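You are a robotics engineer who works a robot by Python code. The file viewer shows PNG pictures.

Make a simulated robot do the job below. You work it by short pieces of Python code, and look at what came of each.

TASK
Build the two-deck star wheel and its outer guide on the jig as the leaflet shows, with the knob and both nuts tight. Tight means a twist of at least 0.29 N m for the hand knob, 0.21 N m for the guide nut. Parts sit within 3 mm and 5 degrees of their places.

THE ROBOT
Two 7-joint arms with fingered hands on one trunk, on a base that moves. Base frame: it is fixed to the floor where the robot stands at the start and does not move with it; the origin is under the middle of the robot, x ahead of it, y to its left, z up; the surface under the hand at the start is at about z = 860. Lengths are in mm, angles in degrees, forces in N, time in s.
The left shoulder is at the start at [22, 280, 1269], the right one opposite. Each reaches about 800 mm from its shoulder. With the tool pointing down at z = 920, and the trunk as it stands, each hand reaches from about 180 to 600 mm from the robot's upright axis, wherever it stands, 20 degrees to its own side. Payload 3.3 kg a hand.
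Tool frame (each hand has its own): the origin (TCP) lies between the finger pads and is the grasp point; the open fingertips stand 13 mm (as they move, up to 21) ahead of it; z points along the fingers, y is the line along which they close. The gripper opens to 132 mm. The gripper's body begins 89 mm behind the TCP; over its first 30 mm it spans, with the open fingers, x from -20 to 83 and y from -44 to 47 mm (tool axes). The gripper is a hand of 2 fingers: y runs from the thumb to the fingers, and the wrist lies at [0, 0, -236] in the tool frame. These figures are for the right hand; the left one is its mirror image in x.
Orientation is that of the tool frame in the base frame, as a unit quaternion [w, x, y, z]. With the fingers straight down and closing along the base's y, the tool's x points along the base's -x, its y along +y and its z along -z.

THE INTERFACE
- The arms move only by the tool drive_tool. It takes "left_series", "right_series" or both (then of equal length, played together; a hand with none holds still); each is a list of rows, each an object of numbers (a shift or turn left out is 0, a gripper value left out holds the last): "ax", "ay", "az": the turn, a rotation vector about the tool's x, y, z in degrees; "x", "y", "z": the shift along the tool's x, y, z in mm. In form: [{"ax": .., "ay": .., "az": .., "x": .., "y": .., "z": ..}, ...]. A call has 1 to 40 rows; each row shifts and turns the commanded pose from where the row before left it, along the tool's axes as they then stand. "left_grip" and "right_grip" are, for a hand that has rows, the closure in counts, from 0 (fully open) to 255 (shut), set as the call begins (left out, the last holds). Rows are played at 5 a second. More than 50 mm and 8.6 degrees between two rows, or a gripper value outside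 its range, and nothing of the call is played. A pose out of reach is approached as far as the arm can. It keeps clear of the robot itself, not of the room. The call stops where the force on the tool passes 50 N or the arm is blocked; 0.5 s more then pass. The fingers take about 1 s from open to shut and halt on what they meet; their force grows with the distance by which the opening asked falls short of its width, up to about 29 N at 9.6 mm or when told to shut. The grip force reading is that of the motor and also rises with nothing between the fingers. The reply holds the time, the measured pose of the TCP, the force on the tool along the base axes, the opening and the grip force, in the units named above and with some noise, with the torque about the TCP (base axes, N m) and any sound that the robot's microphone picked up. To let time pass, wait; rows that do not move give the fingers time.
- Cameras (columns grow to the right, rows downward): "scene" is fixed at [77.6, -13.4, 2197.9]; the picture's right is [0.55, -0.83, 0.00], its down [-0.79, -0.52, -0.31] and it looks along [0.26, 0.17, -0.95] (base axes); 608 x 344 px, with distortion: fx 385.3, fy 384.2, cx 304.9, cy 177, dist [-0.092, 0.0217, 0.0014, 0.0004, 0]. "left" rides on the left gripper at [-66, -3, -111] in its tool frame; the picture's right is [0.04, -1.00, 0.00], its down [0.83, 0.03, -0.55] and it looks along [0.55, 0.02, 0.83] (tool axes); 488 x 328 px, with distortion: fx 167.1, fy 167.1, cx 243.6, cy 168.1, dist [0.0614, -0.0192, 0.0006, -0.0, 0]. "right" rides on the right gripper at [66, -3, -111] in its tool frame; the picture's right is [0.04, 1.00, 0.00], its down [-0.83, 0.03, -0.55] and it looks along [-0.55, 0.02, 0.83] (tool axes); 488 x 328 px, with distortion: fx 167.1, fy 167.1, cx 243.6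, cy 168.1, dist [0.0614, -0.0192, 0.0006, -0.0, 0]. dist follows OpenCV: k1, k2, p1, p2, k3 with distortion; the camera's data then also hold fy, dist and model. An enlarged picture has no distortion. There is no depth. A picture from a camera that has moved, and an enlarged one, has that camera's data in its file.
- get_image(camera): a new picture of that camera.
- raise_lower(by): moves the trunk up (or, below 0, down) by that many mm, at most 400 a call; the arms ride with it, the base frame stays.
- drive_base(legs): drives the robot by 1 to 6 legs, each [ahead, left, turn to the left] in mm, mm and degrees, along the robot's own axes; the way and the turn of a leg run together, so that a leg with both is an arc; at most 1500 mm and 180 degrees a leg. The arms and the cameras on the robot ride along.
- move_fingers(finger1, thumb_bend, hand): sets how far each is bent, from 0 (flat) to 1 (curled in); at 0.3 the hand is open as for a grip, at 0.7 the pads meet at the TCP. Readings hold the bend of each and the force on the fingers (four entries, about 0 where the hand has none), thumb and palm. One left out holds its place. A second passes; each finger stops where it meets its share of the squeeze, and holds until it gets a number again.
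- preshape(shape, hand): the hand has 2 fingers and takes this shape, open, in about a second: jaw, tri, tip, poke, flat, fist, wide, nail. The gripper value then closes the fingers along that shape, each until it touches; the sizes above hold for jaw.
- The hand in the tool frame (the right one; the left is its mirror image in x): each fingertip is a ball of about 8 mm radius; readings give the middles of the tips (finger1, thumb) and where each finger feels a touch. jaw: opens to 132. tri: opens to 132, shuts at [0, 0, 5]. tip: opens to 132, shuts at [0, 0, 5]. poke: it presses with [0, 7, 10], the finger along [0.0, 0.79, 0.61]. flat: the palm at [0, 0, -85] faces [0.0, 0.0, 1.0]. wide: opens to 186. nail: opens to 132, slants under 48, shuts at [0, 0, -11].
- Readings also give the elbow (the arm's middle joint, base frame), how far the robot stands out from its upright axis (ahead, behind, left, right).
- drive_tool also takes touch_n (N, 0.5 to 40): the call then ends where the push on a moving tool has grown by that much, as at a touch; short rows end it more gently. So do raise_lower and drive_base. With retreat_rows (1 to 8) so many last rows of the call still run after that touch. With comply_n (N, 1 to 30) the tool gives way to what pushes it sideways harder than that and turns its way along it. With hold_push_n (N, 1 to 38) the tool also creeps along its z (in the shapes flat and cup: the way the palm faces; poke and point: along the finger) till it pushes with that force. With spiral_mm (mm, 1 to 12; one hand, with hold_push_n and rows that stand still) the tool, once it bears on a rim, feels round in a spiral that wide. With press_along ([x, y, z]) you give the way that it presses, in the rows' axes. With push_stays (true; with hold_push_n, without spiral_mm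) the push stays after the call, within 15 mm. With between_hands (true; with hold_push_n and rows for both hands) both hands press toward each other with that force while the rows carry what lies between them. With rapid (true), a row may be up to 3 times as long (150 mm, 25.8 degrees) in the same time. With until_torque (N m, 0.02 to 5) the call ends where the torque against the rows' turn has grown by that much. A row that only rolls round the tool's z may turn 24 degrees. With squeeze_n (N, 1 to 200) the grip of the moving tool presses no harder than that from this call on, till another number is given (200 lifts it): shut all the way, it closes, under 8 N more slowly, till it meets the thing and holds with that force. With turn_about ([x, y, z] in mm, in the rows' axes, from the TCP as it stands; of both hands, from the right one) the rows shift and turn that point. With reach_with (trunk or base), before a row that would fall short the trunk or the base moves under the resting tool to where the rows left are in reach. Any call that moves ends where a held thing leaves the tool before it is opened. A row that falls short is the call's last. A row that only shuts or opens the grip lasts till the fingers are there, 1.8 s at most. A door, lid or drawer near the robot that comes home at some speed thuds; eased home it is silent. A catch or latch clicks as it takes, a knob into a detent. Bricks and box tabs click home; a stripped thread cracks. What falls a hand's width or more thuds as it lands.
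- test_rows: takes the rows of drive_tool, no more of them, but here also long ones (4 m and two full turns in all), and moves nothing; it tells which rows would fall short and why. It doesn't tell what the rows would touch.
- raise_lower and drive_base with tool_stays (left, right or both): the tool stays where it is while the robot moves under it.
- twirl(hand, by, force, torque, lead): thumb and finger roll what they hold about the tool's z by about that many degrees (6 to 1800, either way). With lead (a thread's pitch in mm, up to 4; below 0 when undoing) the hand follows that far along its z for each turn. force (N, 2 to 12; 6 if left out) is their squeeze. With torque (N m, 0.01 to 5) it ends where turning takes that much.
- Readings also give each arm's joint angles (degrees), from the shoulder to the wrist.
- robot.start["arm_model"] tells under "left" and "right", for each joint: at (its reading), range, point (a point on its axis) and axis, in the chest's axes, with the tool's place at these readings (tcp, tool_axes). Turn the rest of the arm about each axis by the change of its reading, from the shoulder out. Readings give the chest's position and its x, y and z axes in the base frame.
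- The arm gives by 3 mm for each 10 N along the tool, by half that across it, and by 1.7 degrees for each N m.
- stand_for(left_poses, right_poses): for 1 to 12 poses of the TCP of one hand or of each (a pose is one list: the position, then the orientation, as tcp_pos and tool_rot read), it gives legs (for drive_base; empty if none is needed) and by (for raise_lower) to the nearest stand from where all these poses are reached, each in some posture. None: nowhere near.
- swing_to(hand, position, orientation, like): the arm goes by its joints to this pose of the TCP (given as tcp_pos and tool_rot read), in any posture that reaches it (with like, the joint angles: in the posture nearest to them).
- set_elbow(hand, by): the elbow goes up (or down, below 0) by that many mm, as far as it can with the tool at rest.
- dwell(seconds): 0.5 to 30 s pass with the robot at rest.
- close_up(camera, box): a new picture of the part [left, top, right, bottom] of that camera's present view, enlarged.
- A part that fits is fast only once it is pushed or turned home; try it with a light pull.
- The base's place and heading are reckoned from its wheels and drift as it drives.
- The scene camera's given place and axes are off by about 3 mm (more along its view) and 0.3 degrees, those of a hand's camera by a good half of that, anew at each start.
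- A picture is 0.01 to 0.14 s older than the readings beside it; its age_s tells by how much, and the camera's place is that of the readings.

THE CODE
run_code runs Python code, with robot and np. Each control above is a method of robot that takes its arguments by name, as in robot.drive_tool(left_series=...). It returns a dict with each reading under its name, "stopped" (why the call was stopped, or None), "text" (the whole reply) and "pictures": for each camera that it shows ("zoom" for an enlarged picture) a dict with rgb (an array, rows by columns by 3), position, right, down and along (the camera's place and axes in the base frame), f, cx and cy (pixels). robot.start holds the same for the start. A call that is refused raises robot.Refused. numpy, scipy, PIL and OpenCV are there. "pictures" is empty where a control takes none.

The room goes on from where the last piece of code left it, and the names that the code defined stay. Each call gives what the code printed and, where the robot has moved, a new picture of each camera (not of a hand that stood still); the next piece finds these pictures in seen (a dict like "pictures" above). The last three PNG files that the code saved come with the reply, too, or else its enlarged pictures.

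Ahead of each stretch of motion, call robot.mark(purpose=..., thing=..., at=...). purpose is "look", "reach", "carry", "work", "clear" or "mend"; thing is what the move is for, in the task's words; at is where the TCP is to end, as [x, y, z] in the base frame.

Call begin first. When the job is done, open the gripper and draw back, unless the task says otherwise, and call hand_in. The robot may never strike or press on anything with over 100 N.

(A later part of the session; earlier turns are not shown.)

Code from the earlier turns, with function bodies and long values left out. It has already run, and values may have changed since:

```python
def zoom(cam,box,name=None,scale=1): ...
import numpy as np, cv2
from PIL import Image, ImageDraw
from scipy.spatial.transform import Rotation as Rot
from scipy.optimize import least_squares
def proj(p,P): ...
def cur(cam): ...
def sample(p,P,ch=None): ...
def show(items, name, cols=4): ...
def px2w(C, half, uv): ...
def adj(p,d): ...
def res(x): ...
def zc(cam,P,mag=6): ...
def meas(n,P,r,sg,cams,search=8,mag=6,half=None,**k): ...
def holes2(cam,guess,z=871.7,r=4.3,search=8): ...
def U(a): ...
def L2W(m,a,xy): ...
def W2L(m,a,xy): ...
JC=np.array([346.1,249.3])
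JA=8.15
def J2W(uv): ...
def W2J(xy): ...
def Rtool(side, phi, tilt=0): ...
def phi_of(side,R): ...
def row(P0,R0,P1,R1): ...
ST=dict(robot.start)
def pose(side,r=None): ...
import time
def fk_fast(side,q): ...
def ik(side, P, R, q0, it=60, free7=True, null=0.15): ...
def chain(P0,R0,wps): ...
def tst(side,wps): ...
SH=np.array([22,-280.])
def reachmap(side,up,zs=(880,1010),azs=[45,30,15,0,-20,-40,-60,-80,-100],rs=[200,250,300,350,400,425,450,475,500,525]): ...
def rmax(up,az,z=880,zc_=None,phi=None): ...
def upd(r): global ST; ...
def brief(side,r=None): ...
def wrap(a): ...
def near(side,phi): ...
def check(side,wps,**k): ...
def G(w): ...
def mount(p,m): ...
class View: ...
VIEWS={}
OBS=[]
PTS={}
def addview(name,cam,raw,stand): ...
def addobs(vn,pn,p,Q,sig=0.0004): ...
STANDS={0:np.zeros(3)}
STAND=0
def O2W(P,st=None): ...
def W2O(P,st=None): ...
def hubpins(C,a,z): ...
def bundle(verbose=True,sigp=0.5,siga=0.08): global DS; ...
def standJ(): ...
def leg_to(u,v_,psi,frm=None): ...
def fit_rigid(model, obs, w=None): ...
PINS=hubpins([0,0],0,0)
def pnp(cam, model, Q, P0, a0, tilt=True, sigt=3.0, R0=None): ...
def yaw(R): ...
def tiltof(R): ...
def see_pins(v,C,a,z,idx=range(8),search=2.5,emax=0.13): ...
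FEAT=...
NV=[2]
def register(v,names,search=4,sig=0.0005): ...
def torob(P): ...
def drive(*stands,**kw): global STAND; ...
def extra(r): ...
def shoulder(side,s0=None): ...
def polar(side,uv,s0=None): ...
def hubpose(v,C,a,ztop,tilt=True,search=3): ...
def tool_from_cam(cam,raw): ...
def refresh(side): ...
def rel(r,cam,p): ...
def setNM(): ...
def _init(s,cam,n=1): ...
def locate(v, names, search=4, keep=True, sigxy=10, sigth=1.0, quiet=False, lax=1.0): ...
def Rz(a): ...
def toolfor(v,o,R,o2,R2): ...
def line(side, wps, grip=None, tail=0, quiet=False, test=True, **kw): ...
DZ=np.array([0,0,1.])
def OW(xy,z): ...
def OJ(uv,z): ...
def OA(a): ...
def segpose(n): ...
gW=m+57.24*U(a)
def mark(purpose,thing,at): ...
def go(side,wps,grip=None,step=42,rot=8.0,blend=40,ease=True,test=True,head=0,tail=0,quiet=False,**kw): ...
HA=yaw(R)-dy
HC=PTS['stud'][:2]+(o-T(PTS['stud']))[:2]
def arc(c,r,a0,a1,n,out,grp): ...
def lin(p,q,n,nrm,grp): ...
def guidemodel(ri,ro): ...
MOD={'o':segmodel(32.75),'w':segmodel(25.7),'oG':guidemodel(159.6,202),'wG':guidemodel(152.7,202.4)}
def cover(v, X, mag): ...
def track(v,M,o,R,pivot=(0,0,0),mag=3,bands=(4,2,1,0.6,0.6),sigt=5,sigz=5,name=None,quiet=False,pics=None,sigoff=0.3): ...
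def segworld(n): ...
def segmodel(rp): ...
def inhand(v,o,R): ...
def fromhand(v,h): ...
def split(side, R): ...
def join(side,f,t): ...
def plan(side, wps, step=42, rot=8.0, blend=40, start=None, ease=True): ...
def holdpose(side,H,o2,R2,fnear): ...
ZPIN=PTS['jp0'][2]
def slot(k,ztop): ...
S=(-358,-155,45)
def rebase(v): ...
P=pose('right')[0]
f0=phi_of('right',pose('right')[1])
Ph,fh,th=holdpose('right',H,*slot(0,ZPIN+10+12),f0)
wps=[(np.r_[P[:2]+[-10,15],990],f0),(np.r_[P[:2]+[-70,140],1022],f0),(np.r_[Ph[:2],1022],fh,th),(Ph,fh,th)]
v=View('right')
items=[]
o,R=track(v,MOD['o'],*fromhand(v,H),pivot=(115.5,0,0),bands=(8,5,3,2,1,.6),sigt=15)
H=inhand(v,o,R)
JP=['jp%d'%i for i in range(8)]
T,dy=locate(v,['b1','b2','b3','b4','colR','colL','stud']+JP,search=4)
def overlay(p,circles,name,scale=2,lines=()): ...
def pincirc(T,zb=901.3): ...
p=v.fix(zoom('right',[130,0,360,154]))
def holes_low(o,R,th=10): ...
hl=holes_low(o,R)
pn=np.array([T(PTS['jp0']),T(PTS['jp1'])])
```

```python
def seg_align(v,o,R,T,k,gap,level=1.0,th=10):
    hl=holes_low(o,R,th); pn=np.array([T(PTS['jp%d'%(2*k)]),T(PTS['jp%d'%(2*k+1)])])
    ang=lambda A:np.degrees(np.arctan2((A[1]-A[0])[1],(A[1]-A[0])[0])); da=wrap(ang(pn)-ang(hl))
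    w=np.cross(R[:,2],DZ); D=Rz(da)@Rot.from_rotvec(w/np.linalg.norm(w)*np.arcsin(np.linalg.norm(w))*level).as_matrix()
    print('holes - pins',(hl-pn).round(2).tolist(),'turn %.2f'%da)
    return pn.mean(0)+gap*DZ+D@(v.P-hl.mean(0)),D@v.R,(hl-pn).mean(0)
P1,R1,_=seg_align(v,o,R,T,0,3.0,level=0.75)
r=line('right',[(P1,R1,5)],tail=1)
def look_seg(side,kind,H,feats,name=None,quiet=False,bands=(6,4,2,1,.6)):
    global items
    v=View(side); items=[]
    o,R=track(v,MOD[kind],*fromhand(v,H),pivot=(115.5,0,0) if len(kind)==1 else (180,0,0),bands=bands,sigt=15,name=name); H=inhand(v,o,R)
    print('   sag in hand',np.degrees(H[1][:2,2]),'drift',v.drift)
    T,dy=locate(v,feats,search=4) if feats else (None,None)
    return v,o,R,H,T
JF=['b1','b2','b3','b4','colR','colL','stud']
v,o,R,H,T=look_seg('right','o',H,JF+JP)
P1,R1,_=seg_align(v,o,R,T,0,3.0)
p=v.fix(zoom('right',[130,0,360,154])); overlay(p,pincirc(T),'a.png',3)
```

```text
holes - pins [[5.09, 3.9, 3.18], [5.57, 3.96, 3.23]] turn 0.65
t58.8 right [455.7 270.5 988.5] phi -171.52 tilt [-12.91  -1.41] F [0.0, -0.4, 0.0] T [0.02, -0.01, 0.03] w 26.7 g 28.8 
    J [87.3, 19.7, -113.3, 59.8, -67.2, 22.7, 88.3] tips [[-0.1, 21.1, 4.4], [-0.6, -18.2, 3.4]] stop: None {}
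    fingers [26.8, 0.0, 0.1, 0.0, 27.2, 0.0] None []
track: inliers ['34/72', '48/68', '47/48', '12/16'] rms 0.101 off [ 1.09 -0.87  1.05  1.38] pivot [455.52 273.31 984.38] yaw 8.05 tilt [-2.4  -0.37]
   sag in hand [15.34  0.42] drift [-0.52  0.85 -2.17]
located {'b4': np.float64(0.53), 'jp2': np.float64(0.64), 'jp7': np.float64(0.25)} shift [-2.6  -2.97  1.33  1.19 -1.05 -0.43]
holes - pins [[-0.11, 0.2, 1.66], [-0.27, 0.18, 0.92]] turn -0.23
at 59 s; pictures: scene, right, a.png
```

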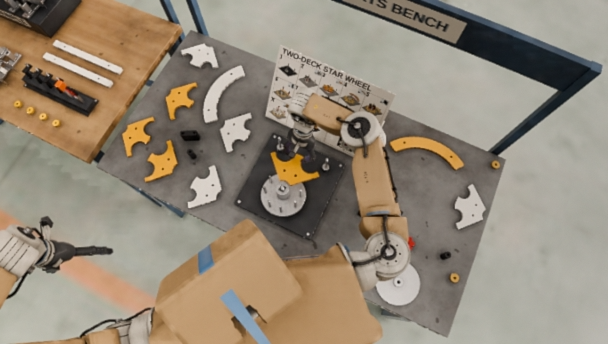

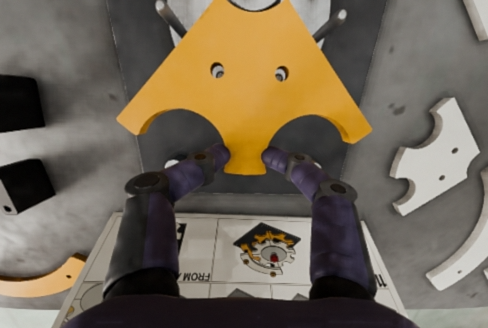

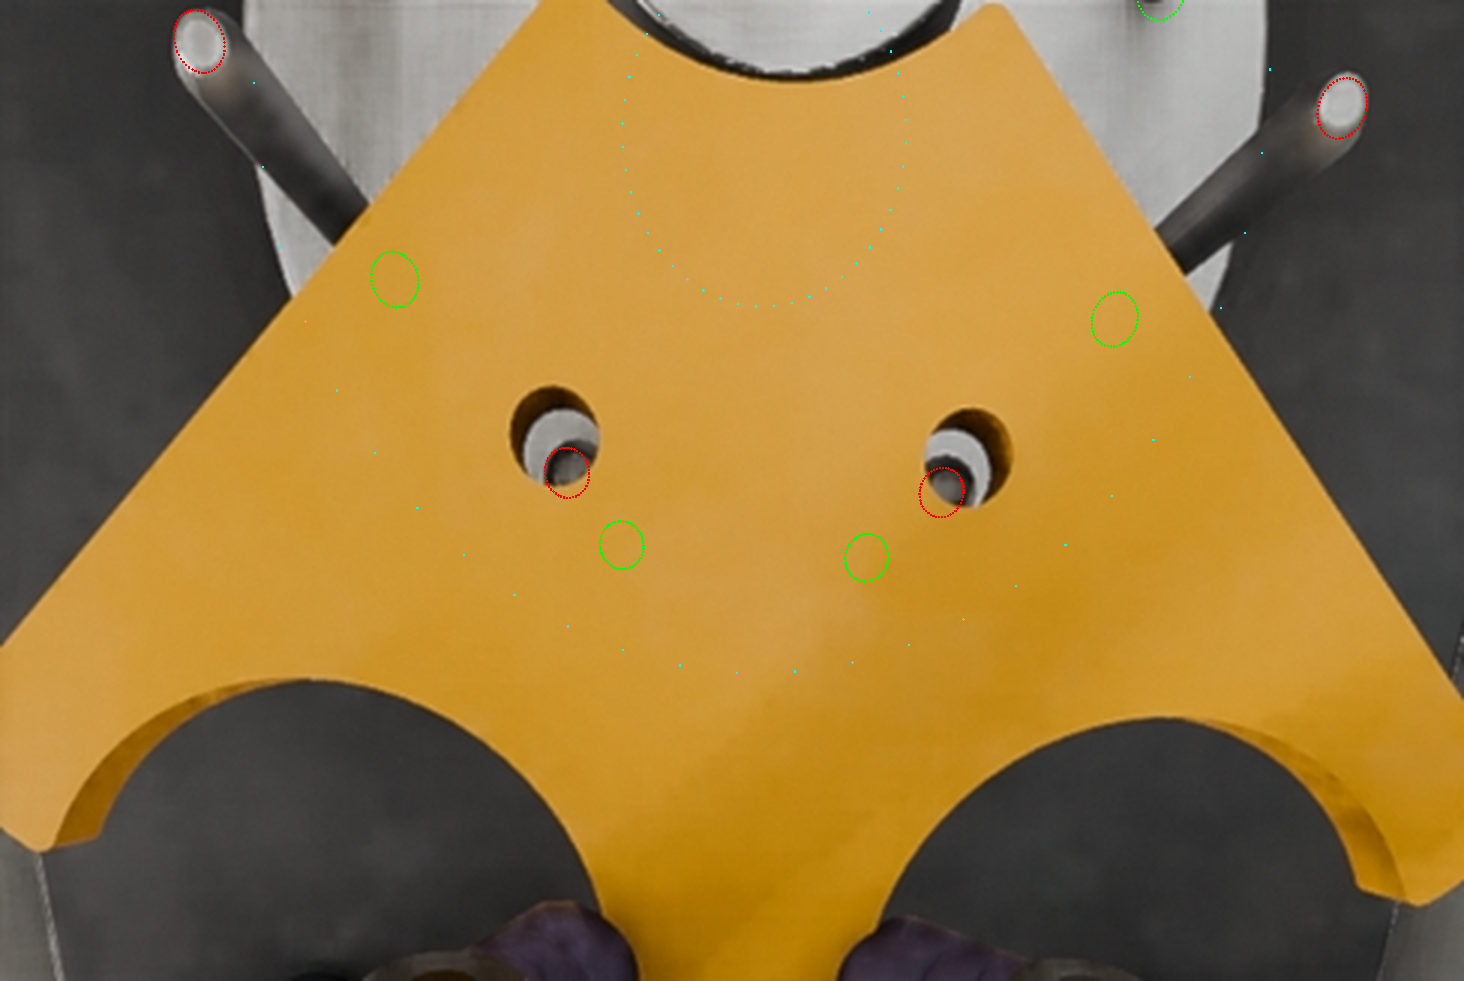

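```python
import inspect
track.__defaults__=tuple(0.04 if d==0.3 else d for d in track.__defaults__)
def robust(r,c): return r*np.sqrt(np.log1p((r/c)**2+1e-12)/((r/c)**2+1e-12))
def locate(v,names,search=4,keep=True,sigxy=10,sigth=0.7,quiet=False,lax=1.0,x0=None,show_=False):
    c0=v.P; C=v.p['position']
    def T(x,P): return c0+x[:3]+(np.asarray(P,float)-c0)@Rot.from_rotvec(np.radians(x[3:])).as_matrix().T
    x=np.zeros(6) if x0 is None else np.array(x0,float); found={}
    for pas in range(2):
        for n in names:
            r_,sg=FEAT.get(n,(2.5,-1) if n[:2]=='jp' else (4.45,1)); P=T(x,W2O(PTS[n]))
            if not v.sees(P) or (n in found and found[n][1]): continue
            small=n in('stud','postR','postL') or n[:2]=='jp'
            q,rr,e=v.circ(P,r_,sg,search=(min(search,3) if small else search) if pas==0 else 1.0,lab=n)
            ok=e<(0.2 if n[0]=='b' else 0.13)*lax and abs(rr-r_)<0.06*r_+0.15
            if ok: found[n]=[q,True]
            else: found.pop(n,None)
        got=list(found)
        if not got: break
        W=np.array([W2O(PTS[n]) for n in got]); D=np.array([found[n][0] for n in got])-C; dist=np.linalg.norm(D,axis=1,keepdims=True); D=D/dist; sg_=0.06+0.0005*dist
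        def f(x):
            e=np.cross(T(x,W)-C,D)/sg_; n_=np.linalg.norm(e,axis=1,keepdims=True)+1e-9
            return np.r_[(e*robust(n_,2.5)/n_).ravel(),x/[sigxy,sigxy,1.0,0.12,0.12,sigth]]
        starts=[x]+[np.r_[(C+d*((w[2]-C[2])/d[2])-w)[:2],0,0,0,0] for w,d in zip(W,D)]
        x=min((least_squares(f,s_) for s_ in starts),key=lambda so:so.cost).x
        e=np.linalg.norm(np.cross(T(x,W)-C,D),axis=1)
        for n,ee,s_ in zip(got,e,sg_[:,0]): found[n][1]=ee<3.5*s_
    good=[n for n in found if found[n][1]]
    if not quiet: print('located',' '.join('%s:%.2f%s'%(n,ee,'' if found[n][1] else '!') for n,ee in zip(got,e)) if got else 'NOTHING','shift',x)
    if keep and len(good)>=3:
        NV[0]+=1; vn='%d%s'%(NV[0],v.cam[0]); addview(vn,v.cam,v.raw,STAND)
        for n in good: addobs(vn,n,v.p,found[n][0],0.0005+0.05/np.linalg.norm(found[n][0]-C))
    st=STANDS[STAND].copy(); v.got=good; v.x=x
    def TT(P):
        P=np.array(P,float); P[...,:2]=W2L(JC+st[:2],st[2],P[...,:2])+JC; return T(x,P)
    v.T=TT; v.dyaw=x[5]-st[2]
    return v.T,v.dyaw
bad=list(VIEWS)[-1]; OBS[:]=[o_ for o_ in OBS if o_[0]!=bad]; VIEWS.pop(bad)
H=(H[0]+H[1]@[115.5,0,0]*0,H[1]); 
hp=np.array([0.06,1.9,1.55]); H=(hp-H[1]@[115.5,0,0],H[1])
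v,o,R,H,T=look_seg('right','o',H,JF+JP,bands=(2,1,.6,.6))
P1,R1,_=seg_align(v,o,R,T,0,3.0)
p=v.fix(zoom('right',[130,0,360,154])); overlay(p,pincirc(T)+[(h,4.47,(255,0,255)) for h in holes_low(o,R)],'a.png',3)
```

```text
track: inliers ['69/72', '60/68', '47/48', '13/16'] rms 0.045 off [-0.04 -0.   -0.02  0.02] pivot [454.48 273.18 984.83] yaw 8.07 tilt [-2.16 -0.28]
   sag in hand [15.1   0.47] drift [0. 0. 0.]
located jp2:0.02 jp7:0.02 shift [-2.79 -0.79 -0.59  0.01 -0.01  0.42]
holes - pins [[-1.06, -1.06, 2.89], [-0.62, -1.01, 2.87]] turn 0.60
at 59 s; pictures: a.png
```

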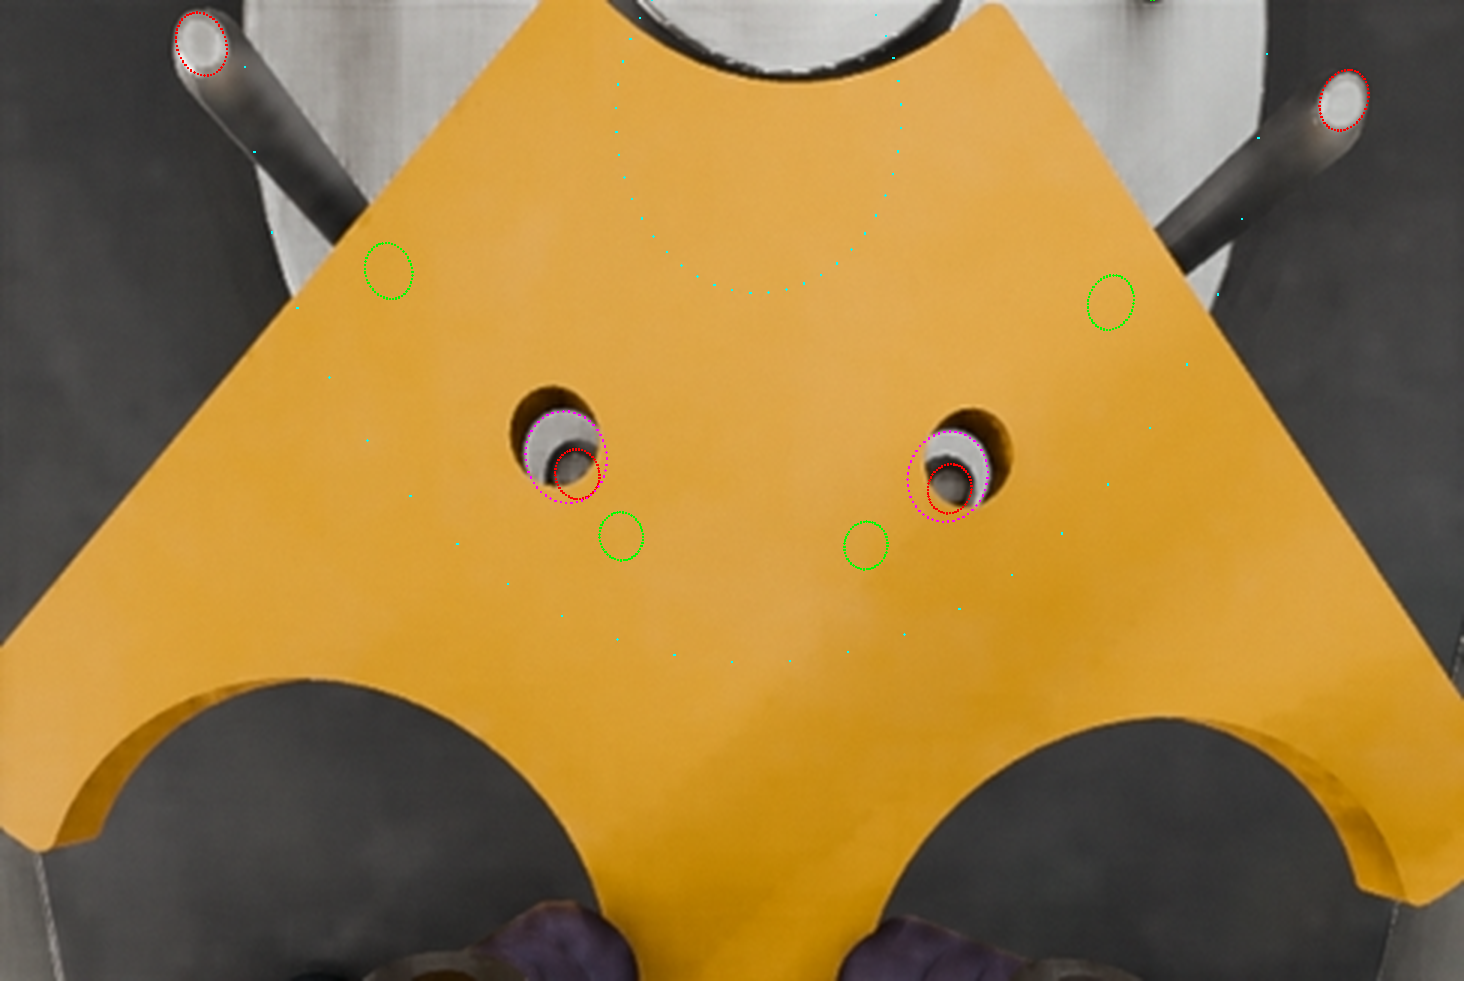

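```python
P1,R1,_=seg_align(v,o,R,T,0,2.5,level=0)
r=line('right',[(P1,R1,1),(P1-15*DZ,R1,5)],touch_n=4)
v,o,R,H,T=look_seg('right','o',H,JF+JP,bands=(4,2,1,.6))
_=seg_align(v,o,R,T,0,3.0)
```

```text
holes - pins [[-1.06, -1.06, 2.89], [-0.62, -1.01, 2.87]] turn 0.60
t60.4 right [455.3 271.3 974.3] phi -170.95 tilt [-12.78  -1.58] F [0.0, 0.3, -1.2] T [0.05, -0.05, -0.01] w 26.7 g 28.9 
    J [85.6, 17.8, -114.6, 56.1, -66.0, 23.4, 86.5] tips [[-0.1, 21.1, 4.4], [-0.6, -18.2, 3.4]] stop: None {}
    fingers [26.9, 0.0, 0.1, 0.0, 27.3, 0.0] None []
track: inliers ['70/72', '61/68', '47/48', '12/16'] rms 0.040 off [-0.03  0.   -0.02  0.02] pivot [455.39 275.47 971.85] yaw 8.58 tilt [-2.39 -0.31]
   sag in hand [15.28  0.45] drift [ 0.81  2.38 -0.94]
located jp0:0.01 jp1:0.02 shift [-2.68 -0.86  0.27  0.    0.    0.19]
holes - pins [[0.15, 0.63, -11.18], [0.04, 0.6, -11.22]] turn -0.15
at 60 s; pictures: scene, right, 1296_zoom.png, 1297_zoom.png, 1298_zoom.png
```

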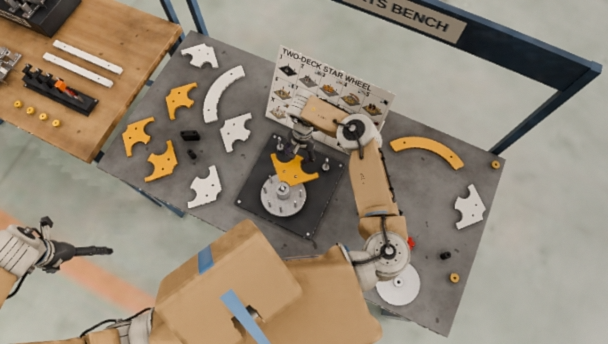

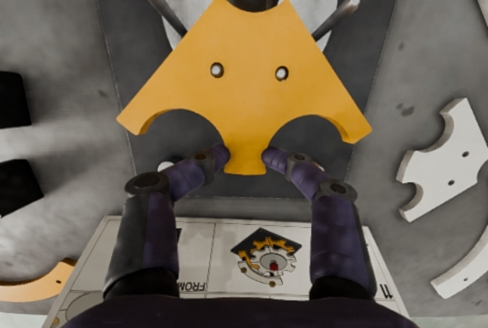

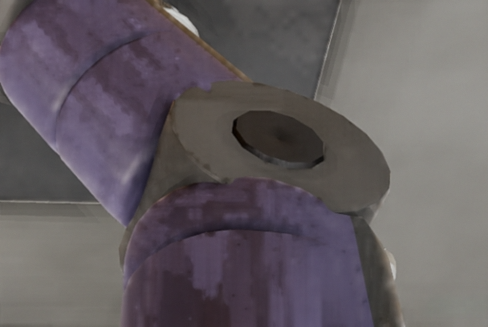

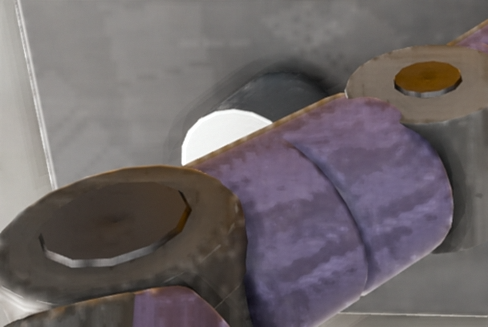

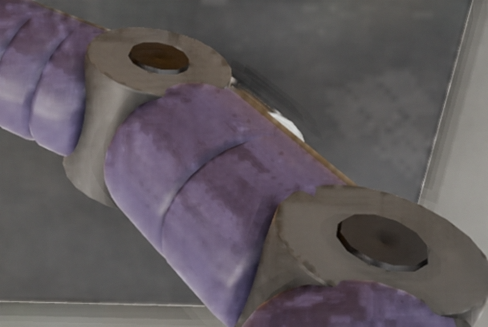

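```python
ZO=PTS['flange'][2]+20.1
dz=(o+R@[115.5,0,0])[2]-T(np.r_[HC,ZO])[2]; P1=v.P+[-.1,-.4,0]; print(dz)
r=line('right',[(P1-(dz-6)*DZ,v.R,9),(P1-(dz+.5)*DZ,v.R,3)],touch_n=5,tail=1)
v,o,R,H,T=look_seg('right','o',H,JF+JP,bands=(4,2,1,.6))
_=seg_align(v,o,R,T,0,3.0)
```

```text
60.3905730265368
t63.6 right [455.2 271.3 909.8] phi -170.94 tilt [-12.9   -1.59] F [1.0, 1.3, 0.9] T [0.0, 0.02, 0.02] w 26.7 g 29.3 
    J [77.1, 11.6, -119.2, 41.7, -59.8, 26.7, 82.0] tips [[-0.1, 21.1, 4.4], [-0.6, -18.2, 3.4]] stop: None {}
    fingers [27.3, 0.0, 0.0, 0.0, 27.2, 0.0] None []
track: inliers ['41/72', '59/68', '41/48', '9/16'] rms 0.059 off [-0.03 -0.01  0.01  0.02] pivot [455.06 274.25 908.46] yaw 8.55 tilt [3.96 0.5 ]
   sag in hand [9.11 0.32] drift [0.27 1.06 0.09]
located jp0:0.01 jp1:0.01 shift [-3.26 -1.4  -0.88  0.   -0.01  0.27]
holes - pins [[-0.66, -0.09, -67.05], [-0.68, -0.1, -66.99]] turn -0.03
at 64 s; pictures: scene, right, 1315_zoom.png, 1316_zoom.png, 1317_zoom.png
```

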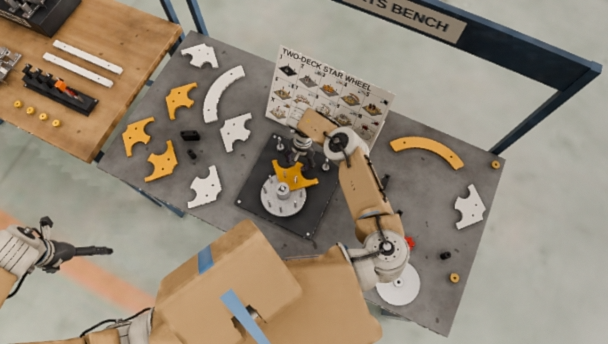

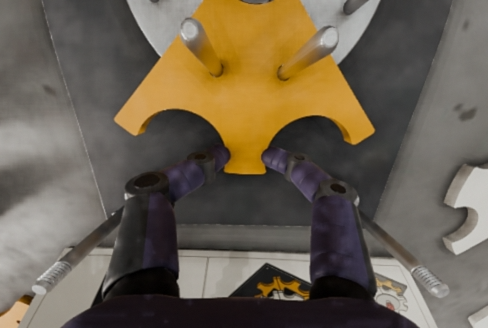

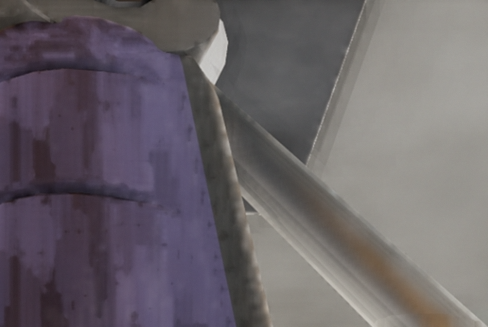

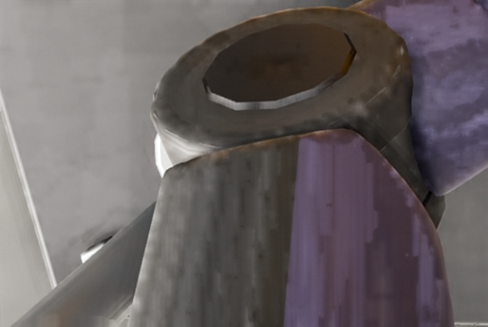

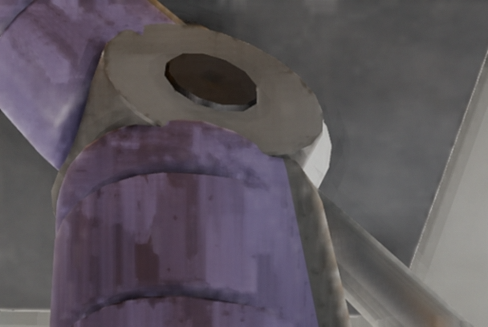

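```python
def R2O(xy,z):
    x,y,h=ST['robot x, y, heading']; return np.r_[L2W(np.array([x,y]),h,np.array(xy,float)),z]
def head(): return ST['robot x, y, heading'][2]
P,Rt=pose('right'); f0,t0=split('right',Rt)
park=R2O((330,-330),1050)
mark('clear','orange segment',park)
r=go('right',[(P+45*DZ,f0,t0*.7),(P+125*DZ,f0),(park,f0+10)],grip=G(50),head=2)
v=View('right'); items=[]
T,dy=locate(v,JF+JP+['oRa'][:0]+['wRa','wRb','oGa','oGb'],search=4)
sv=View('scene'); p=sv.z([*HC,911],5); o,R=track(sv,MOD['o'],np.r_[HC,ZO],Rz(HA),pivot=(58,0,0),mag=6,name='a.png',sigz=1,sigt=1); print(o)
```

```text
t67.2 right [ 478.3  118.3 1051. ] phi -160.55 tilt [-0.11 -0.02] F [-0.1, -0.2, -0.6] T [-0.02, -0.04, 0.02] w 51.9 g 0.0 
    J [103.0, 51.6, -115.7, 117.3, -72.6, 0.0, 98.6] tips [[0.0, 32.7, 5.0], [0.9, -34.0, 3.8]] stop: None {}
    aim [ 477.52  119.01 1050.  ] -160.99 fingers [0.0, 0.0, 0.1, 0.0, 0.0, 0.0] []
located b3:0.09 b4:0.11 colR:0.03 colL:0.04 stud:0.09 jp1:0.08 oGb:0.05 shift [-2.41 -1.27 -0.85  0.06 -0.07  0.26]
track: inliers ['48/72', '63/68', '41/48', '4/16'] rms 0.072 off [-0.1   0.05  0.11  0.06] pivot [401.72 256.99 913.19] yaw 7.36 tilt [ 0.01 -0.01]
[344.19 249.56 913.2 ]
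at 67 s; pictures: scene, right, a.png
```

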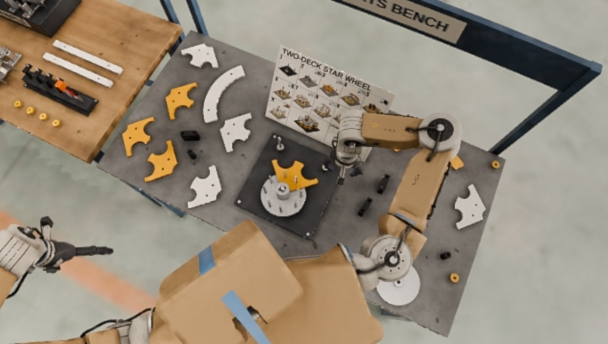

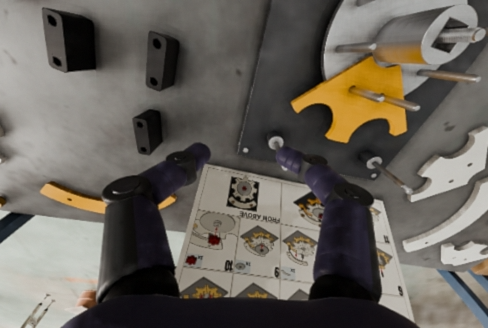

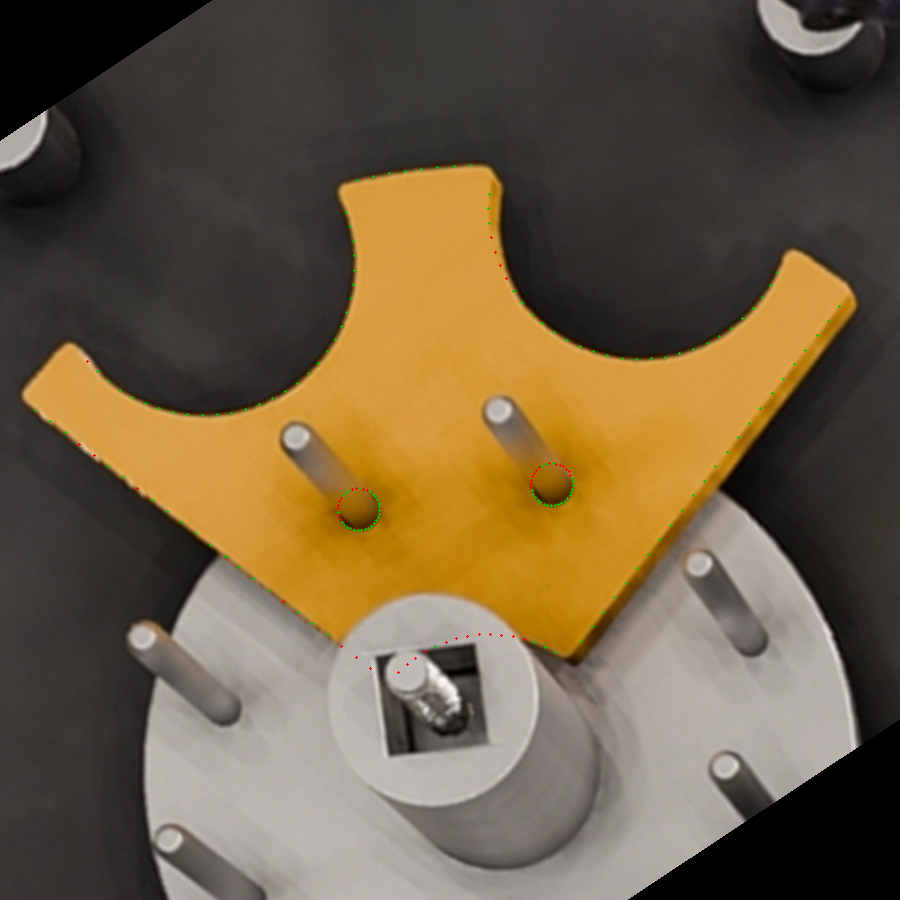

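```python
rebase(v); print(STANDS[STAND])
def forb(az): return 50+(0.8 if az<4 else 1.5)*(az-4)
def vtest(side,S,wps,dz=0,verbose=False):
    # wps: (uv,z,phi_jig continuous,lean); tested on the right arm (mirrored for the left)
    sg=1 if side=='right' else -1; out=[]; k=None; marg=[]
    for uv,z,f,L in wps:
        xy=W2L(np.array(S[:2],float),S[2],np.array(uv,float))*[1,sg]; fr=(f-S[2])*sg; d=xy-SH; az=np.degrees(np.arctan2(d[1],d[0]))
        if k is None: k=(forb(az)+(fr-forb(az))%360)-fr
        marg.append(int(fr+k-forb(az)-180)); out.append((R2O(xy,z-dz),fr+k+head(),(0,L)))
    f0=split('right',pose('right')[1])[0]; off=f0-(head()+forb(-9)+(f0-head()-forb(-9))%360)
    d0=W2L(np.array(ST['robot x, y, heading'][:2]),head(),out[0][0][:2])-SH; az0=np.degrees(np.arctan2(d0[1],d0[0]))
    pre=[(R2O(SH+360*U(a),1010),head()+forb(a)+180+off) for a in np.linspace(-9,az0,3)]+[(R2O(SH+360*U(az0),1000),out[0][1]+off)]
    ps,st=plan('right',pre,step=140,rot=40,ease=False); n0=len(ps)
    ps2,_=plan('right',[(P,f+off+wrap(split('right',ps[-1][1])[0]-pre[-1][1])*0+(split('right',ps[-1][1])[0]-pre[-1][1]),t) for P,f,t in out],step=70,rot=25,ease=False,start=ps[-1])
    rows=chain(*st,ps+ps2)
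    if len(rows)>40: return 'too long'
    try: t=robot.test_rows(right_series=rows)['text'].split('\n')[0]
    except robot.Refused as e: return str(e)
    return ('ok' if 'every row' in t else 'NO(pre %d of %d) '%(n0,len(rows))+t[29:130]),marg,[polar(side,w[0],S) for w in (wps[0],wps[-1])]
def segjob(n,k,turn=None,camin=True,zend=914,L=10):
    m,a=segpose(n); g_=W2J(m+54*U(a)); f=a-JA+(180 if camin else 0); t=wrap(HA+90*k-a) if turn is None else turn; e=113*U(90*k); L=L if camin else -L
    mid=(g_+e)/2
    return [(g_,920,f,0),(g_,873,f,0),(g_,1000,f,0),(mid,1022,f+t*.6,0),(e,1022,f+t,L),(e,zend,f+t,L)]
for S in [(-370,0,-25),(-360,0,-35),(-360,0,-45),(-360,60,-35),(-360,-60,-25)]:
    print(S,shoulder('left',S))
    for n,k,ci in [('oL1',1,True),('oL1',1,False),('oL1',2,True),('oL2',2,True),('oL2',3,True),('oL3',2,True),('oL3',3,True)]:
        print('   ',n,k,ci,vtest('left',S,segjob(n,k,camin=ci)))
```

```text
[ 3.88 -7.52 -0.97]
(-370, 0, -25) [-231.73  244.47]
    oL1 1 True ('NO(pre 8 of 19) row 16, 17, 18 (row 16: joint 3, 7 at its end (1 is at the shoulder); short by 46.0 mm and 2.0 degree', [-94, -94, -94, -126, -165, -165], [(304, -84), (266, 4)])
    oL1 1 False ('ok', [85, 85, 85, 53, 14, 14], [(304, -84), (266, 4)])
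    oL1 2 True ('NO(pre 8 of 20) row 14, 15, 16, 17, 18, 19, 20 (row 14: joint 4, 7 at its end (1 is at the shoulder); short by 51.0 m', [-94, -94, -94, -192, -307, -307], [(304, -84), (271, 39)])
    oL2 2 True ('NO(pre 7 of 20) row 14, 15, 16, 17, 18, 19, 20 (row 14: joint 4 at its end (1 is at the shoulder); short by 11.0 mm a', [83, 83, 83, 105, 52, 52], [(399, -83), (271, 39)])
    oL2 3 True ("NO(pre 7 of 22) row 21, 22 (row 21: the arm would meet the robot's body; short by 9.0 mm and 0.0 degrees; the last po", [83, 83, 83, 36, -26, -26], [(399, -83), (426, 32)])
    oL3 2 True ('ok', [65, 65, 65, 95, 52, 52], [(493, -58), (271, 39)])
    oL3 3 True ("NO(pre 6 of 21) row 20, 21 (row 20: the arm would meet the robot's body; short by 9.0 mm and 0.0 degrees; the last po", [65, 65, 65, 32, -26, -26], [(493, -58), (426, 32)])
(-360, 0, -35) [-181.38  216.74]
    oL1 1 True ('NO(pre 8 of 19) row 14, 15, 16, 17, 18, 19 (row 14: joint 4 at its end (1 is at the shoulder); short by 7.0 mm and 0.', [-88, -88, -88, -117, -166, -166], [(308, -105), (208, -5)])
    oL1 1 False ('NO(pre 8 of 19) row 14, 15, 16, 17, 18 (row 14: joint 4 at its end (1 is at the shoulder); short by 4.0 mm and 0.0 de', [91, 91, 91, 62, 13, 13], [(308, -105), (208, -5)])
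    oL1 2 True ('NO(pre 8 of 20) row 14, 15, 16, 17, 18, 19, 20 (row 14: joint 4 at its end (1 is at the shoulder); short by 56.0 mm a', [-88, -88, -88, -179, -314, -314], [(308, -105), (227, 37)])
    oL2 2 True ('NO(pre 8 of 21) row 15, 16, 17, 18, 19, 20, 21 (row 15: joint 4 at its end (1 is at the shoulder); short by 38.0 mm a', [88, 88, 88, 117, 45, 45], [(401, -101), (227, 37)])
    oL2 3 True ('NO(pre 8 of 23) row 16, 17, 18, 19, 20, 21, 22, 23 (row 16: joint 4 at its end (1 is at the shoulder); short by 32.0 ', [88, 88, 88, 41, -27, -27], [(401, -101), (376, 26)])
    oL3 2 True ('NO(pre 6 of 20) row 15, 16, 17, 18, 19, 20 (row 15: joint 3, 4 at its end (1 is at the shoulder); short by 12.0 mm an', [68, 68, 68, 99, 45, 45], [(469, -74), (227, 37)])
    oL3 3 True ('ok', [68, 68, 68, 34, -27, -27], [(469, -74), (376, 26)])
(-360, 0, -45) [-146.45  182.43]
    oL1 1 True ('NO(pre 9 of 20) row 16, 17, 18, 19, 20 (row 16: joint 4 at its end (1 is at the shoulder); short by 62.0 mm and 2.0 d', [-83, -83, -83, -105, -165, -165], [(332, -123), (162, -19)])
    oL1 1 False ('NO(pre 9 of 20) row 16, 17, 18, 19, 20 (row 16: joint 4 at its end (1 is at the shoulder); short by 65.0 mm and 2.0 d', [96, 96, 96, 74, 14, 14], [(332, -123), (162, -19)])
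    oL1 2 True ('NO(pre 9 of 21) row 15, 16, 17, 18, 19, 20, 21 (row 15: joint 4 at its end (1 is at the shoulder); short by 44.0 mm a', [-83, -83, -83, -156, -320, -320], [(332, -123), (185, 34)])
    oL2 2 True ('NO(pre 9 of 23) row 17, 18, 19, 20, 21, 22, 23 (row 17: joint 4 at its end (1 is at the shoulder); short by 53.0 mm a', [91, 91, 91, 131, 39, 39], [(421, -117), (185, 34)])
    oL2 3 True ('NO(pre 9 of 24) row 17, 18, 19, 20, 21, 22, 23, 24 (row 17: joint 4 at its end (1 is at the shoulder); short by 42.0 ', [91, 91, 91, 51, -26, -26], [(421, -117), (329, 18)])
    oL3 2 True ('NO(pre 7 of 21) row 16, 17, 18, 19, 20, 21 (row 16: joint 4 at its end (1 is at the shoulder); short by 47.0 mm and 7', [71, 71, 71, 107, 39, 39], [(467, -90), (185, 34)])
    oL3 3 True ('ok', [71, 71, 71, 38, -26, -26], [(467, -90), (329, 18)])
(-360, 60, -35) [-181.38  276.74]
    oL1 1 True ('NO(pre 8 of 19) row 14, 15, 16, 17, 18, 19 (row 14: joint 4 at its end (1 is at the shoulder); short by 57.0 mm and 0', [-91, -91, -91, -133, -178, -178], [(252, -100), (244, 7)])
    oL1 1 False ('NO(pre 8 of 19) row 14, 15, 16, 17, 18, 19 (row 14: joint 4 at its end (1 is at the shoulder); short by 55.0 mm and 0', [88, 88, 88, 46, 1, 1], [(252, -100), (244, 7)])
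    oL1 2 True ('NO(pre 8 of 21) row 14, 15, 16, 17, 18, 19, 20, 21 (row 14: joint 4 at its end (1 is at the shoulder); short by 59.0 ', [-91, -91, -91, -209, -320, -320], [(252, -100), (285, 41)])
    oL2 2 True ('NO(pre 8 of 21) row 14, 15, 16, 17, 18, 19, 20, 21 (row 14: joint 4 at its end (1 is at the shoulder); short by 23.0 ', [85, 85, 85, 96, 39, 39], [(346, -97), (285, 41)])
    oL2 3 True ('NO(pre 8 of 23) row 15, 16, 17, 18, 19, 20, 21, 22, 23 (row 15: joint 4 at its end (1 is at the shoulder); short by 3', [85, 85, 85, 25, -33, -33], [(346, -97), (429, 30)])
    oL3 2 True ('ok', [64, 64, 64, 86, 39, 39], [(434, -68), (285, 41)])
    oL3 3 True ("NO(pre 6 of 21) row 20, 21 (row 20: the arm would meet the robot's body; short by 6.0 mm and 0.0 degrees; the last po", [64, 64, 64, 24, -33, -33], [(434, -68), (429, 30)])
(-360, -60, -25) [-221.73  184.47]
    oL1 1 True ('NO(pre 8 of 19) row 17 (row 17: joint 7 at its end (1 is at the shoulder); short by 10.0 mm and 0.0 degrees; another ', [-89, -89, -89, -114, -155, -155], [(353, -90), (232, -7)])
    oL1 1 False ('ok', [90, 90, 90, 65, 24, 24], [(353, -90), (232, -7)])
    oL1 2 True ('NO(pre 8 of 20) row 14, 15, 16, 17, 18, 19, 20 (row 14: joint 7 at its end (1 is at the shoulder); short by 20.0 mm a', [-89, -89, -89, -172, -300, -300], [(353, -90), (214, 34)])
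    oL2 2 True ('NO(pre 7 of 21) row 16, 17, 18, 19, 20, 21 (row 16: joint 4 at its end (1 is at the shoulder); short by 62.0 mm and 9', [88, 88, 88, 120, 59, 59], [(447, -88), (214, 34)])
    oL2 3 True ('ok', [88, 88, 88, 49, -20, -20], [(447, -88), (371, 28)])
    oL3 2 True ('NO(pre 6 of 21) row 9, 12, 17, 18, 19, 20 (row 9: joint 3 at its end (1 is at the shoulder); short by 19.0 mm and 0.0', [70, 70, 70, 105, 59, 59], [(521, -64), (214, 34)])
    oL3 3 True ('NO(pre 6 of 22) row 9, 12 (row 9: the arm is stretched; short by 19.0 mm and 0.0 degrees; another posture of the arm ', [70, 70, 70, 41, -20, -20], [(521, -64), (371, 28)])
at 67 s; pictures: scene
```

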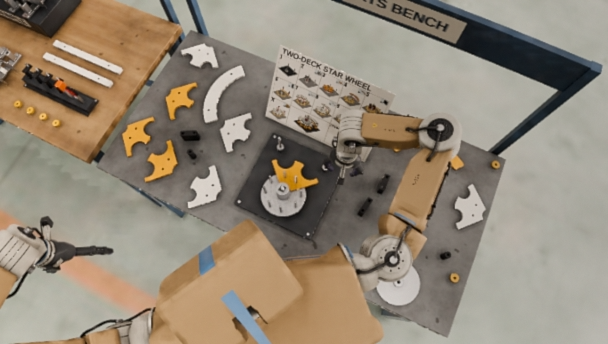

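```python
def arcpts(side,S,A,B,n=2,rmin=290):
    sh=shoulder(side,S); a=np.array(A,float)-sh; b=np.array(B,float)-sh; out=[]
    ta,tb=[np.degrees(np.arctan2(x[1],x[0])) for x in(a,b)]; tb=ta+wrap(tb-ta)
    for t in np.linspace(0,1,n+2)[1:-1]:
        s_=a+(b-a)*t; th=ta+(tb-ta)*t
        out.append((sh+s_ if np.linalg.norm(s_)>=rmin else sh+rmin*U(th),t))
    return out
def segjob(side,S,n,k,turn=None,camin=True,zend=914,L=8,zc=1022):
    m,a=segpose(n); g_=W2J(m+54*U(a)); f=a-JA+(180 if camin else 0); t=wrap(HA+90*k-a) if turn is None else turn; e=113*U(90*k); L=L if camin else -L
    return [(g_,920,f,0),(g_,873,f,0),(g_,990,f,0)]+[(q,zc,f+t*s_,0) for q,s_ in arcpts(side,S,g_,e)]+[(e,zc,f+t,L),(e,zend,f+t,L)]
for S in [(-365,-10,-28),(-360,-20,-30),(-365,0,-30),(-355,-10,-26)]:
    print(S,shoulder('left',S))
    for n,k,ci in [('oL1',1,True),('oL1',1,False),('oL2',2,True),('oL2',3,True),('oL3',2,True),('oL3',3,True)]:
        print('   ',n,k,ci,vtest('left',S,segjob('left',S,n,k,camin=ci)))
```

```text
(-365, -10, -28) [-214.12  226.9 ]
    oL1 1 True ('NO(pre 8 of 19) row 17, 18, 19 (row 17: joint 5, 7 at its end (1 is at the shoulder); short by 37.0 mm and 2.0 degree', [-91, -91, -91, -115, -140, -164, -164], [(311, -92), (242, 0)])
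    oL1 1 False ('ok', [88, 88, 88, 64, 39, 15, 15], [(311, -92), (242, 0)])
    oL2 2 True ('ok', [86, 86, 86, 82, 78, 51, 51], [(406, -89), (248, 37)])
    oL2 3 True ('ok', [86, 86, 86, 54, 23, -26, -26], [(406, -89), (401, 29)])
    oL3 2 True ('ok', [67, 67, 67, 85, 72, 51, 51], [(489, -64), (248, 37)])
    oL3 3 True ('ok', [67, 67, 67, 49, 18, -26, -26], [(489, -64), (401, 29)])
(-360, -20, -30) [-200.95  211.49]
    oL1 1 True ('NO(pre 8 of 20) row 18, 19, 20 (row 18: joint 5, 7 at its end (1 is at the shoulder); short by 45.0 mm and 2.0 degree', [-89, -89, -89, -114, -138, -163, -163], [(320, -97), (223, -3)])
    oL1 1 False ('ok', [90, 90, 90, 65, 41, 16, 16], [(320, -97), (223, -3)])
    oL2 2 True ('ok', [87, 87, 87, 83, 78, 50, 50], [(414, -94), (229, 37)])
    oL2 3 True ('ok', [87, 87, 87, 55, 23, -25, -25], [(414, -94), (381, 28)])
    oL3 2 True ('ok', [69, 69, 69, 88, 72, 50, 50], [(488, -68), (229, 37)])
    oL3 3 True ('ok', [69, 69, 69, 51, 17, -25, -25], [(488, -68), (381, 28)])
(-365, 0, -30) [-205.95  231.49]
    oL1 1 True ('NO(pre 8 of 20) row 18, 19, 20 (row 18: joint 5, 7 at its end (1 is at the shoulder); short by 62.0 mm and 3.0 degree', [-91, -91, -91, -116, -141, -166, -166], [(304, -95), (237, 0)])
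    oL1 1 False ('ok', [88, 88, 88, 63, 38, 13, 13], [(304, -95), (237, 0)])
    oL2 2 True ('ok', [86, 86, 86, 81, 77, 49, 49], [(398, -92), (249, 38)])
    oL2 3 True ('ok', [86, 86, 86, 54, 22, -27, -27], [(398, -92), (401, 29)])
    oL3 2 True ('ok', [67, 67, 67, 85, 71, 49, 49], [(480, -66), (249, 38)])
    oL3 3 True ('ok', [67, 67, 67, 48, 16, -27, -27], [(480, -66), (401, 29)])
(-355, -10, -26) [-212.48  232.02]
    oL1 1 True ('NO(pre 8 of 20) row 18, 19, 20 (row 18: joint 5, 7 at its end (1 is at the shoulder); short by 56.0 mm and 3.0 degree', [-91, -91, -91, -115, -140, -164, -164], [(306, -89), (243, 3)])
    oL1 1 False ('ok', [88, 88, 88, 64, 39, 15, 15], [(306, -89), (243, 3)])
    oL2 2 True ('ok', [86, 86, 86, 82, 78, 49, 49], [(400, -87), (252, 40)])
    oL2 3 True ('ok', [86, 86, 86, 54, 23, -27, -27], [(400, -87), (405, 32)])
    oL3 2 True ('ok', [67, 67, 67, 85, 70, 49, 49], [(485, -61), (252, 40)])
    oL3 3 True ('ok', [67, 67, 67, 48, 17, -27, -27], [(485, -61), (405, 32)])
at 67 s; pictures: scene
```

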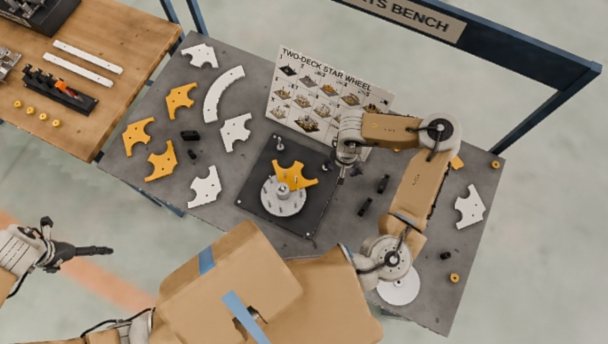

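```python
import itertools
qr=np.array(ST['right_joint angles']); Pr,Tr,_,_=fk_fast('right',qr); best=[]
for sg in itertools.product([1,-1],repeat=7):
    Pl,Tl,_,_=fk_fast('left',qr*sg); best.append((np.linalg.norm(Pl-Pr*[1,-1,1])+100*np.linalg.norm(Tl[:,2]-Tr[:,2]*[1,-1,1])+100*np.linalg.norm(Tl[:,0]+Tr[:,0]*[1,-1,1]),sg))
print(sorted(best)[:2]); MIR=np.array(sorted(best)[0][1])
m,a=segpose('oL1'); mark('reach','orange segment',OW(m+52*U(a),874))
r=drive((-365,0,-30)); brief('left')
```

```text
[(np.float64(4.7801355998770925), (1, 1, 1, 1, 1, -1, 1)), (np.float64(4.7801355998770925), (1, 1, 1, 1, 1, 1, 1))]
legs [[ 11.22 169.18 -74.98]]
stand [-367.71    8.46  -32.32] None t 70.7 [380.0, 312.0, 552.0, 562.0] []
t70.7 left [ 385.9  480.2 1243.6] phi -23.07 tilt [-0.22  0.05] F [-0.3, 0.7, -0.5] T [0.03, 0.03, -0.01] w 131.8 g 0.0 
    J [-4.2, 136.8, 11.2, 127.8, -59.8, 37.7, -125.0] tips [[-0.2, 73.4, 4.8], [0.2, -75.6, 6.1]] stop: None {}
at 71 s; pictures: scene, right, left
```

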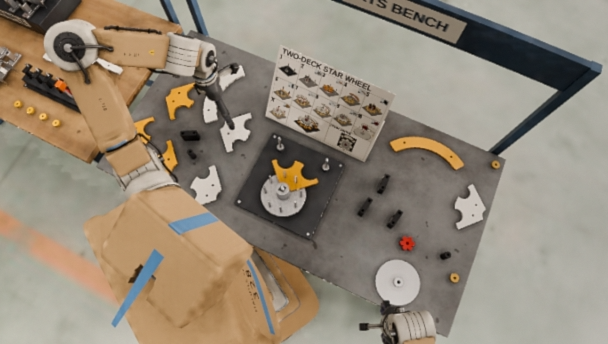

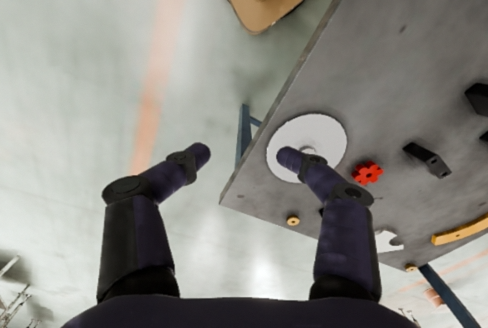

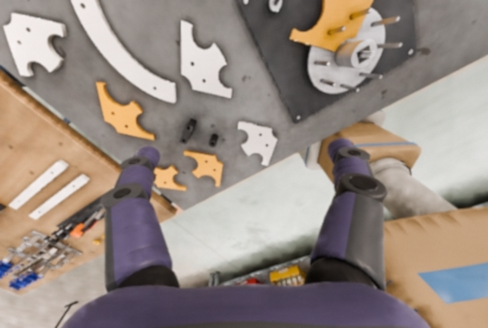

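```python
LF=['wL1a','wL1b','wL2a','wL2b','wL3a','wL3b','oL1a','oL1b','oL2a','oL2b','oL3a','oL3b','wGa','wGb']
v=View('left'); items=[]
T,dy=locate(v,['b1','colL','b4','wL1a','wL1b','wL2a','wL2b'],search=14,keep=False,sigxy=20,sigth=2); rebase(v); print(STANDS[STAND])
T,dy=locate(v,JF+JP+LF,search=4); rebase(v); print(STANDS[STAND],standJ())
# scene rays for the remaining holes
sv=View('scene'); NV[0]+=1; vn='%ds'%NV[0]; addview(vn,'scene',sv.raw,0)
for n in LF+['wRa','wRb','oGb','b1','b2','b3','b4','colL','colR']+JP:
    r_,sg=FEAT.get(n,(2.5,-1) if n[:2]=='jp' else (4.35,1)); q,rr,e=sv.circ(PTS[n],r_,sg,search=2)
    if e<0.15 and abs(rr-r_)<0.3 and np.linalg.norm(q-PTS[n])<2.5: addobs(vn,n,sv.p,q,0.00015 if n[:2]!='jp' else 0.0003)
    else: print('skip',n,q-PTS[n],round(rr,2),round(e,2))
OBS[:]=[o_ for o_ in OBS]
t0=time.time(); bundle(sigp=0.9,siga=0.1); print(time.time()-t0)
JPm=np.array([PTS[n] for n in JP]); o_,a_,e_=fit_rigid(PINS,JPm); print(o_,a_,np.linalg.norm(e_,axis=1),JPm[:,2].mean(),PTS['stud'],PTS['flange'],PTS['colR'],PTS['colL'],PTS['wL1a'])
```

```text
located b1:0.05 colL:0.27 b4:0.20 wL1a:0.05 wL1b:0.09 wL2a:0.22 wL2b:0.41 shift [ 6.36 -9.26 -1.54 -0.03  0.05 -1.49]
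[3.63 0.84 0.52]
located b1:0.25 b2:0.26 jp0:0.16 jp1:0.17 jp4:0.05 jp5:0.15 jp6:0.14 jp7:0.18 wL1a:0.33 wL1b:0.35 wL2a:0.22 wL2b:0.26 wL3a:0.17 wL3b:0.10 oL1a:0.24 oL1b:0.43 oL2b:0.49 oL3a:0.22 oL3b:0.26 wGa:0.14 wGb:0.23 jp2:0.11 jp3:0.34 shift [ 0.86 -0.22 -1.91  0.04  0.11 -0.06]
[3.68 0.81 0.58] [-367.03    6.71  -30.77]
skip wL2a [-0.46  1.02  0.  ] 5.47 0.21
skip wL3a [-3.58 -0.68  0.  ] 3.35 0.2
skip wL3b [ 3.68 -1.28  0.  ] 4.34 0.58
skip oL1b [0.9  0.87 0.  ] 4.19 0.24
skip oL2a [1.25 0.03 0.  ] 3.39 0.2
skip oL2b [ 0.41 -0.72  0.  ] 3.8 0.28
skip wGa [ 1.16 -0.01  0.  ] 4.87 0.29
skip jp2 [-0.01 -0.25  0.  ] 2.83 0.15
cost 26.9 178 DS [ 0.67  0.5   0.4  -0.13 -0.19  0.01] 
right [ 0.38  1.19  2.2  -0.04 -0.04  0.03] [0.75 0.97 1.21 0.04 0.06 0.07] 
left [ 0.22  3.31  0.9  -0.16  0.12  0.08] [1.13 1.2  1.31 0.08 0.08 0.09] 
stands {0: array([0., 0., 0.]), 1: array([ 1.36, -1.55, -0.3 ]), 2: array([ 3.73, -5.99, -0.92]), 3: array([ 3.1 , -7.34, -1.01]), 4: array([3.06, 1.15, 0.53])}
   0r [ 0.08 -0.51 -0.69  0.03 -0.01 -0.1 ]
   0l [-0.06  0.   -0.53 -0.    0.02 -0.02]
   1r [ 0.13  0.4  -0.19  0.02 -0.09  0.01]
   2r [-0.2   0.11  0.39 -0.06  0.02  0.11]
   3r [ 0.52  0.44  0.73  0.06 -0.01 -0.1 ]
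   4l [-0.58 -0.15 -0.4  -0.03  0.05  0.02]
   5r [ 0.06 -0.29 -0.4   0.06 -0.01  0.03]
   6r [-0.52 -0.1  -0.47 -0.03  0.03  0.04]
   7r [ 0.06  0.    0.06  0.   -0.    0.  ]
   8r [ 0.48 -0.07  0.61 -0.02  0.01  0.04]
   9r [ 0.47 -0.05 -0.29 -0.03 -0.05  0.02]
   10r [-0.46  0.55 -0.43 -0.05  0.02 -0.07]
   11r [-0.03 -0.35 -0.34 -0.02  0.01  0.02]
   12r [-0.21  0.4  -0.24 -0.02  0.04  0.04]
   13r [-0.04 -0.39  0.46 -0.01 -0.01 -0.02]
   15r [ 0.25 -0.02  0.59 -0.01  0.01 -0.03]
   16l [ 0.    0.    1.15 -0.03 -0.03  0.  ]
bad []
17.14134931564331
[345.18 249.19] 7.559937389783713 [0.26 0.08 0.12 0.17 0.06 0.1  0.03 0.08] 969.9785676076253 [345.2  248.77 997.29] [345.19 248.75 891.14] [513.93 180.86 901.19] [488.32 360.87 901.19] [238.13 487.77 871.33]
at 71 s; pictures: 1470_zoom.png, 1471_zoom.png, 1472_zoom.png
```

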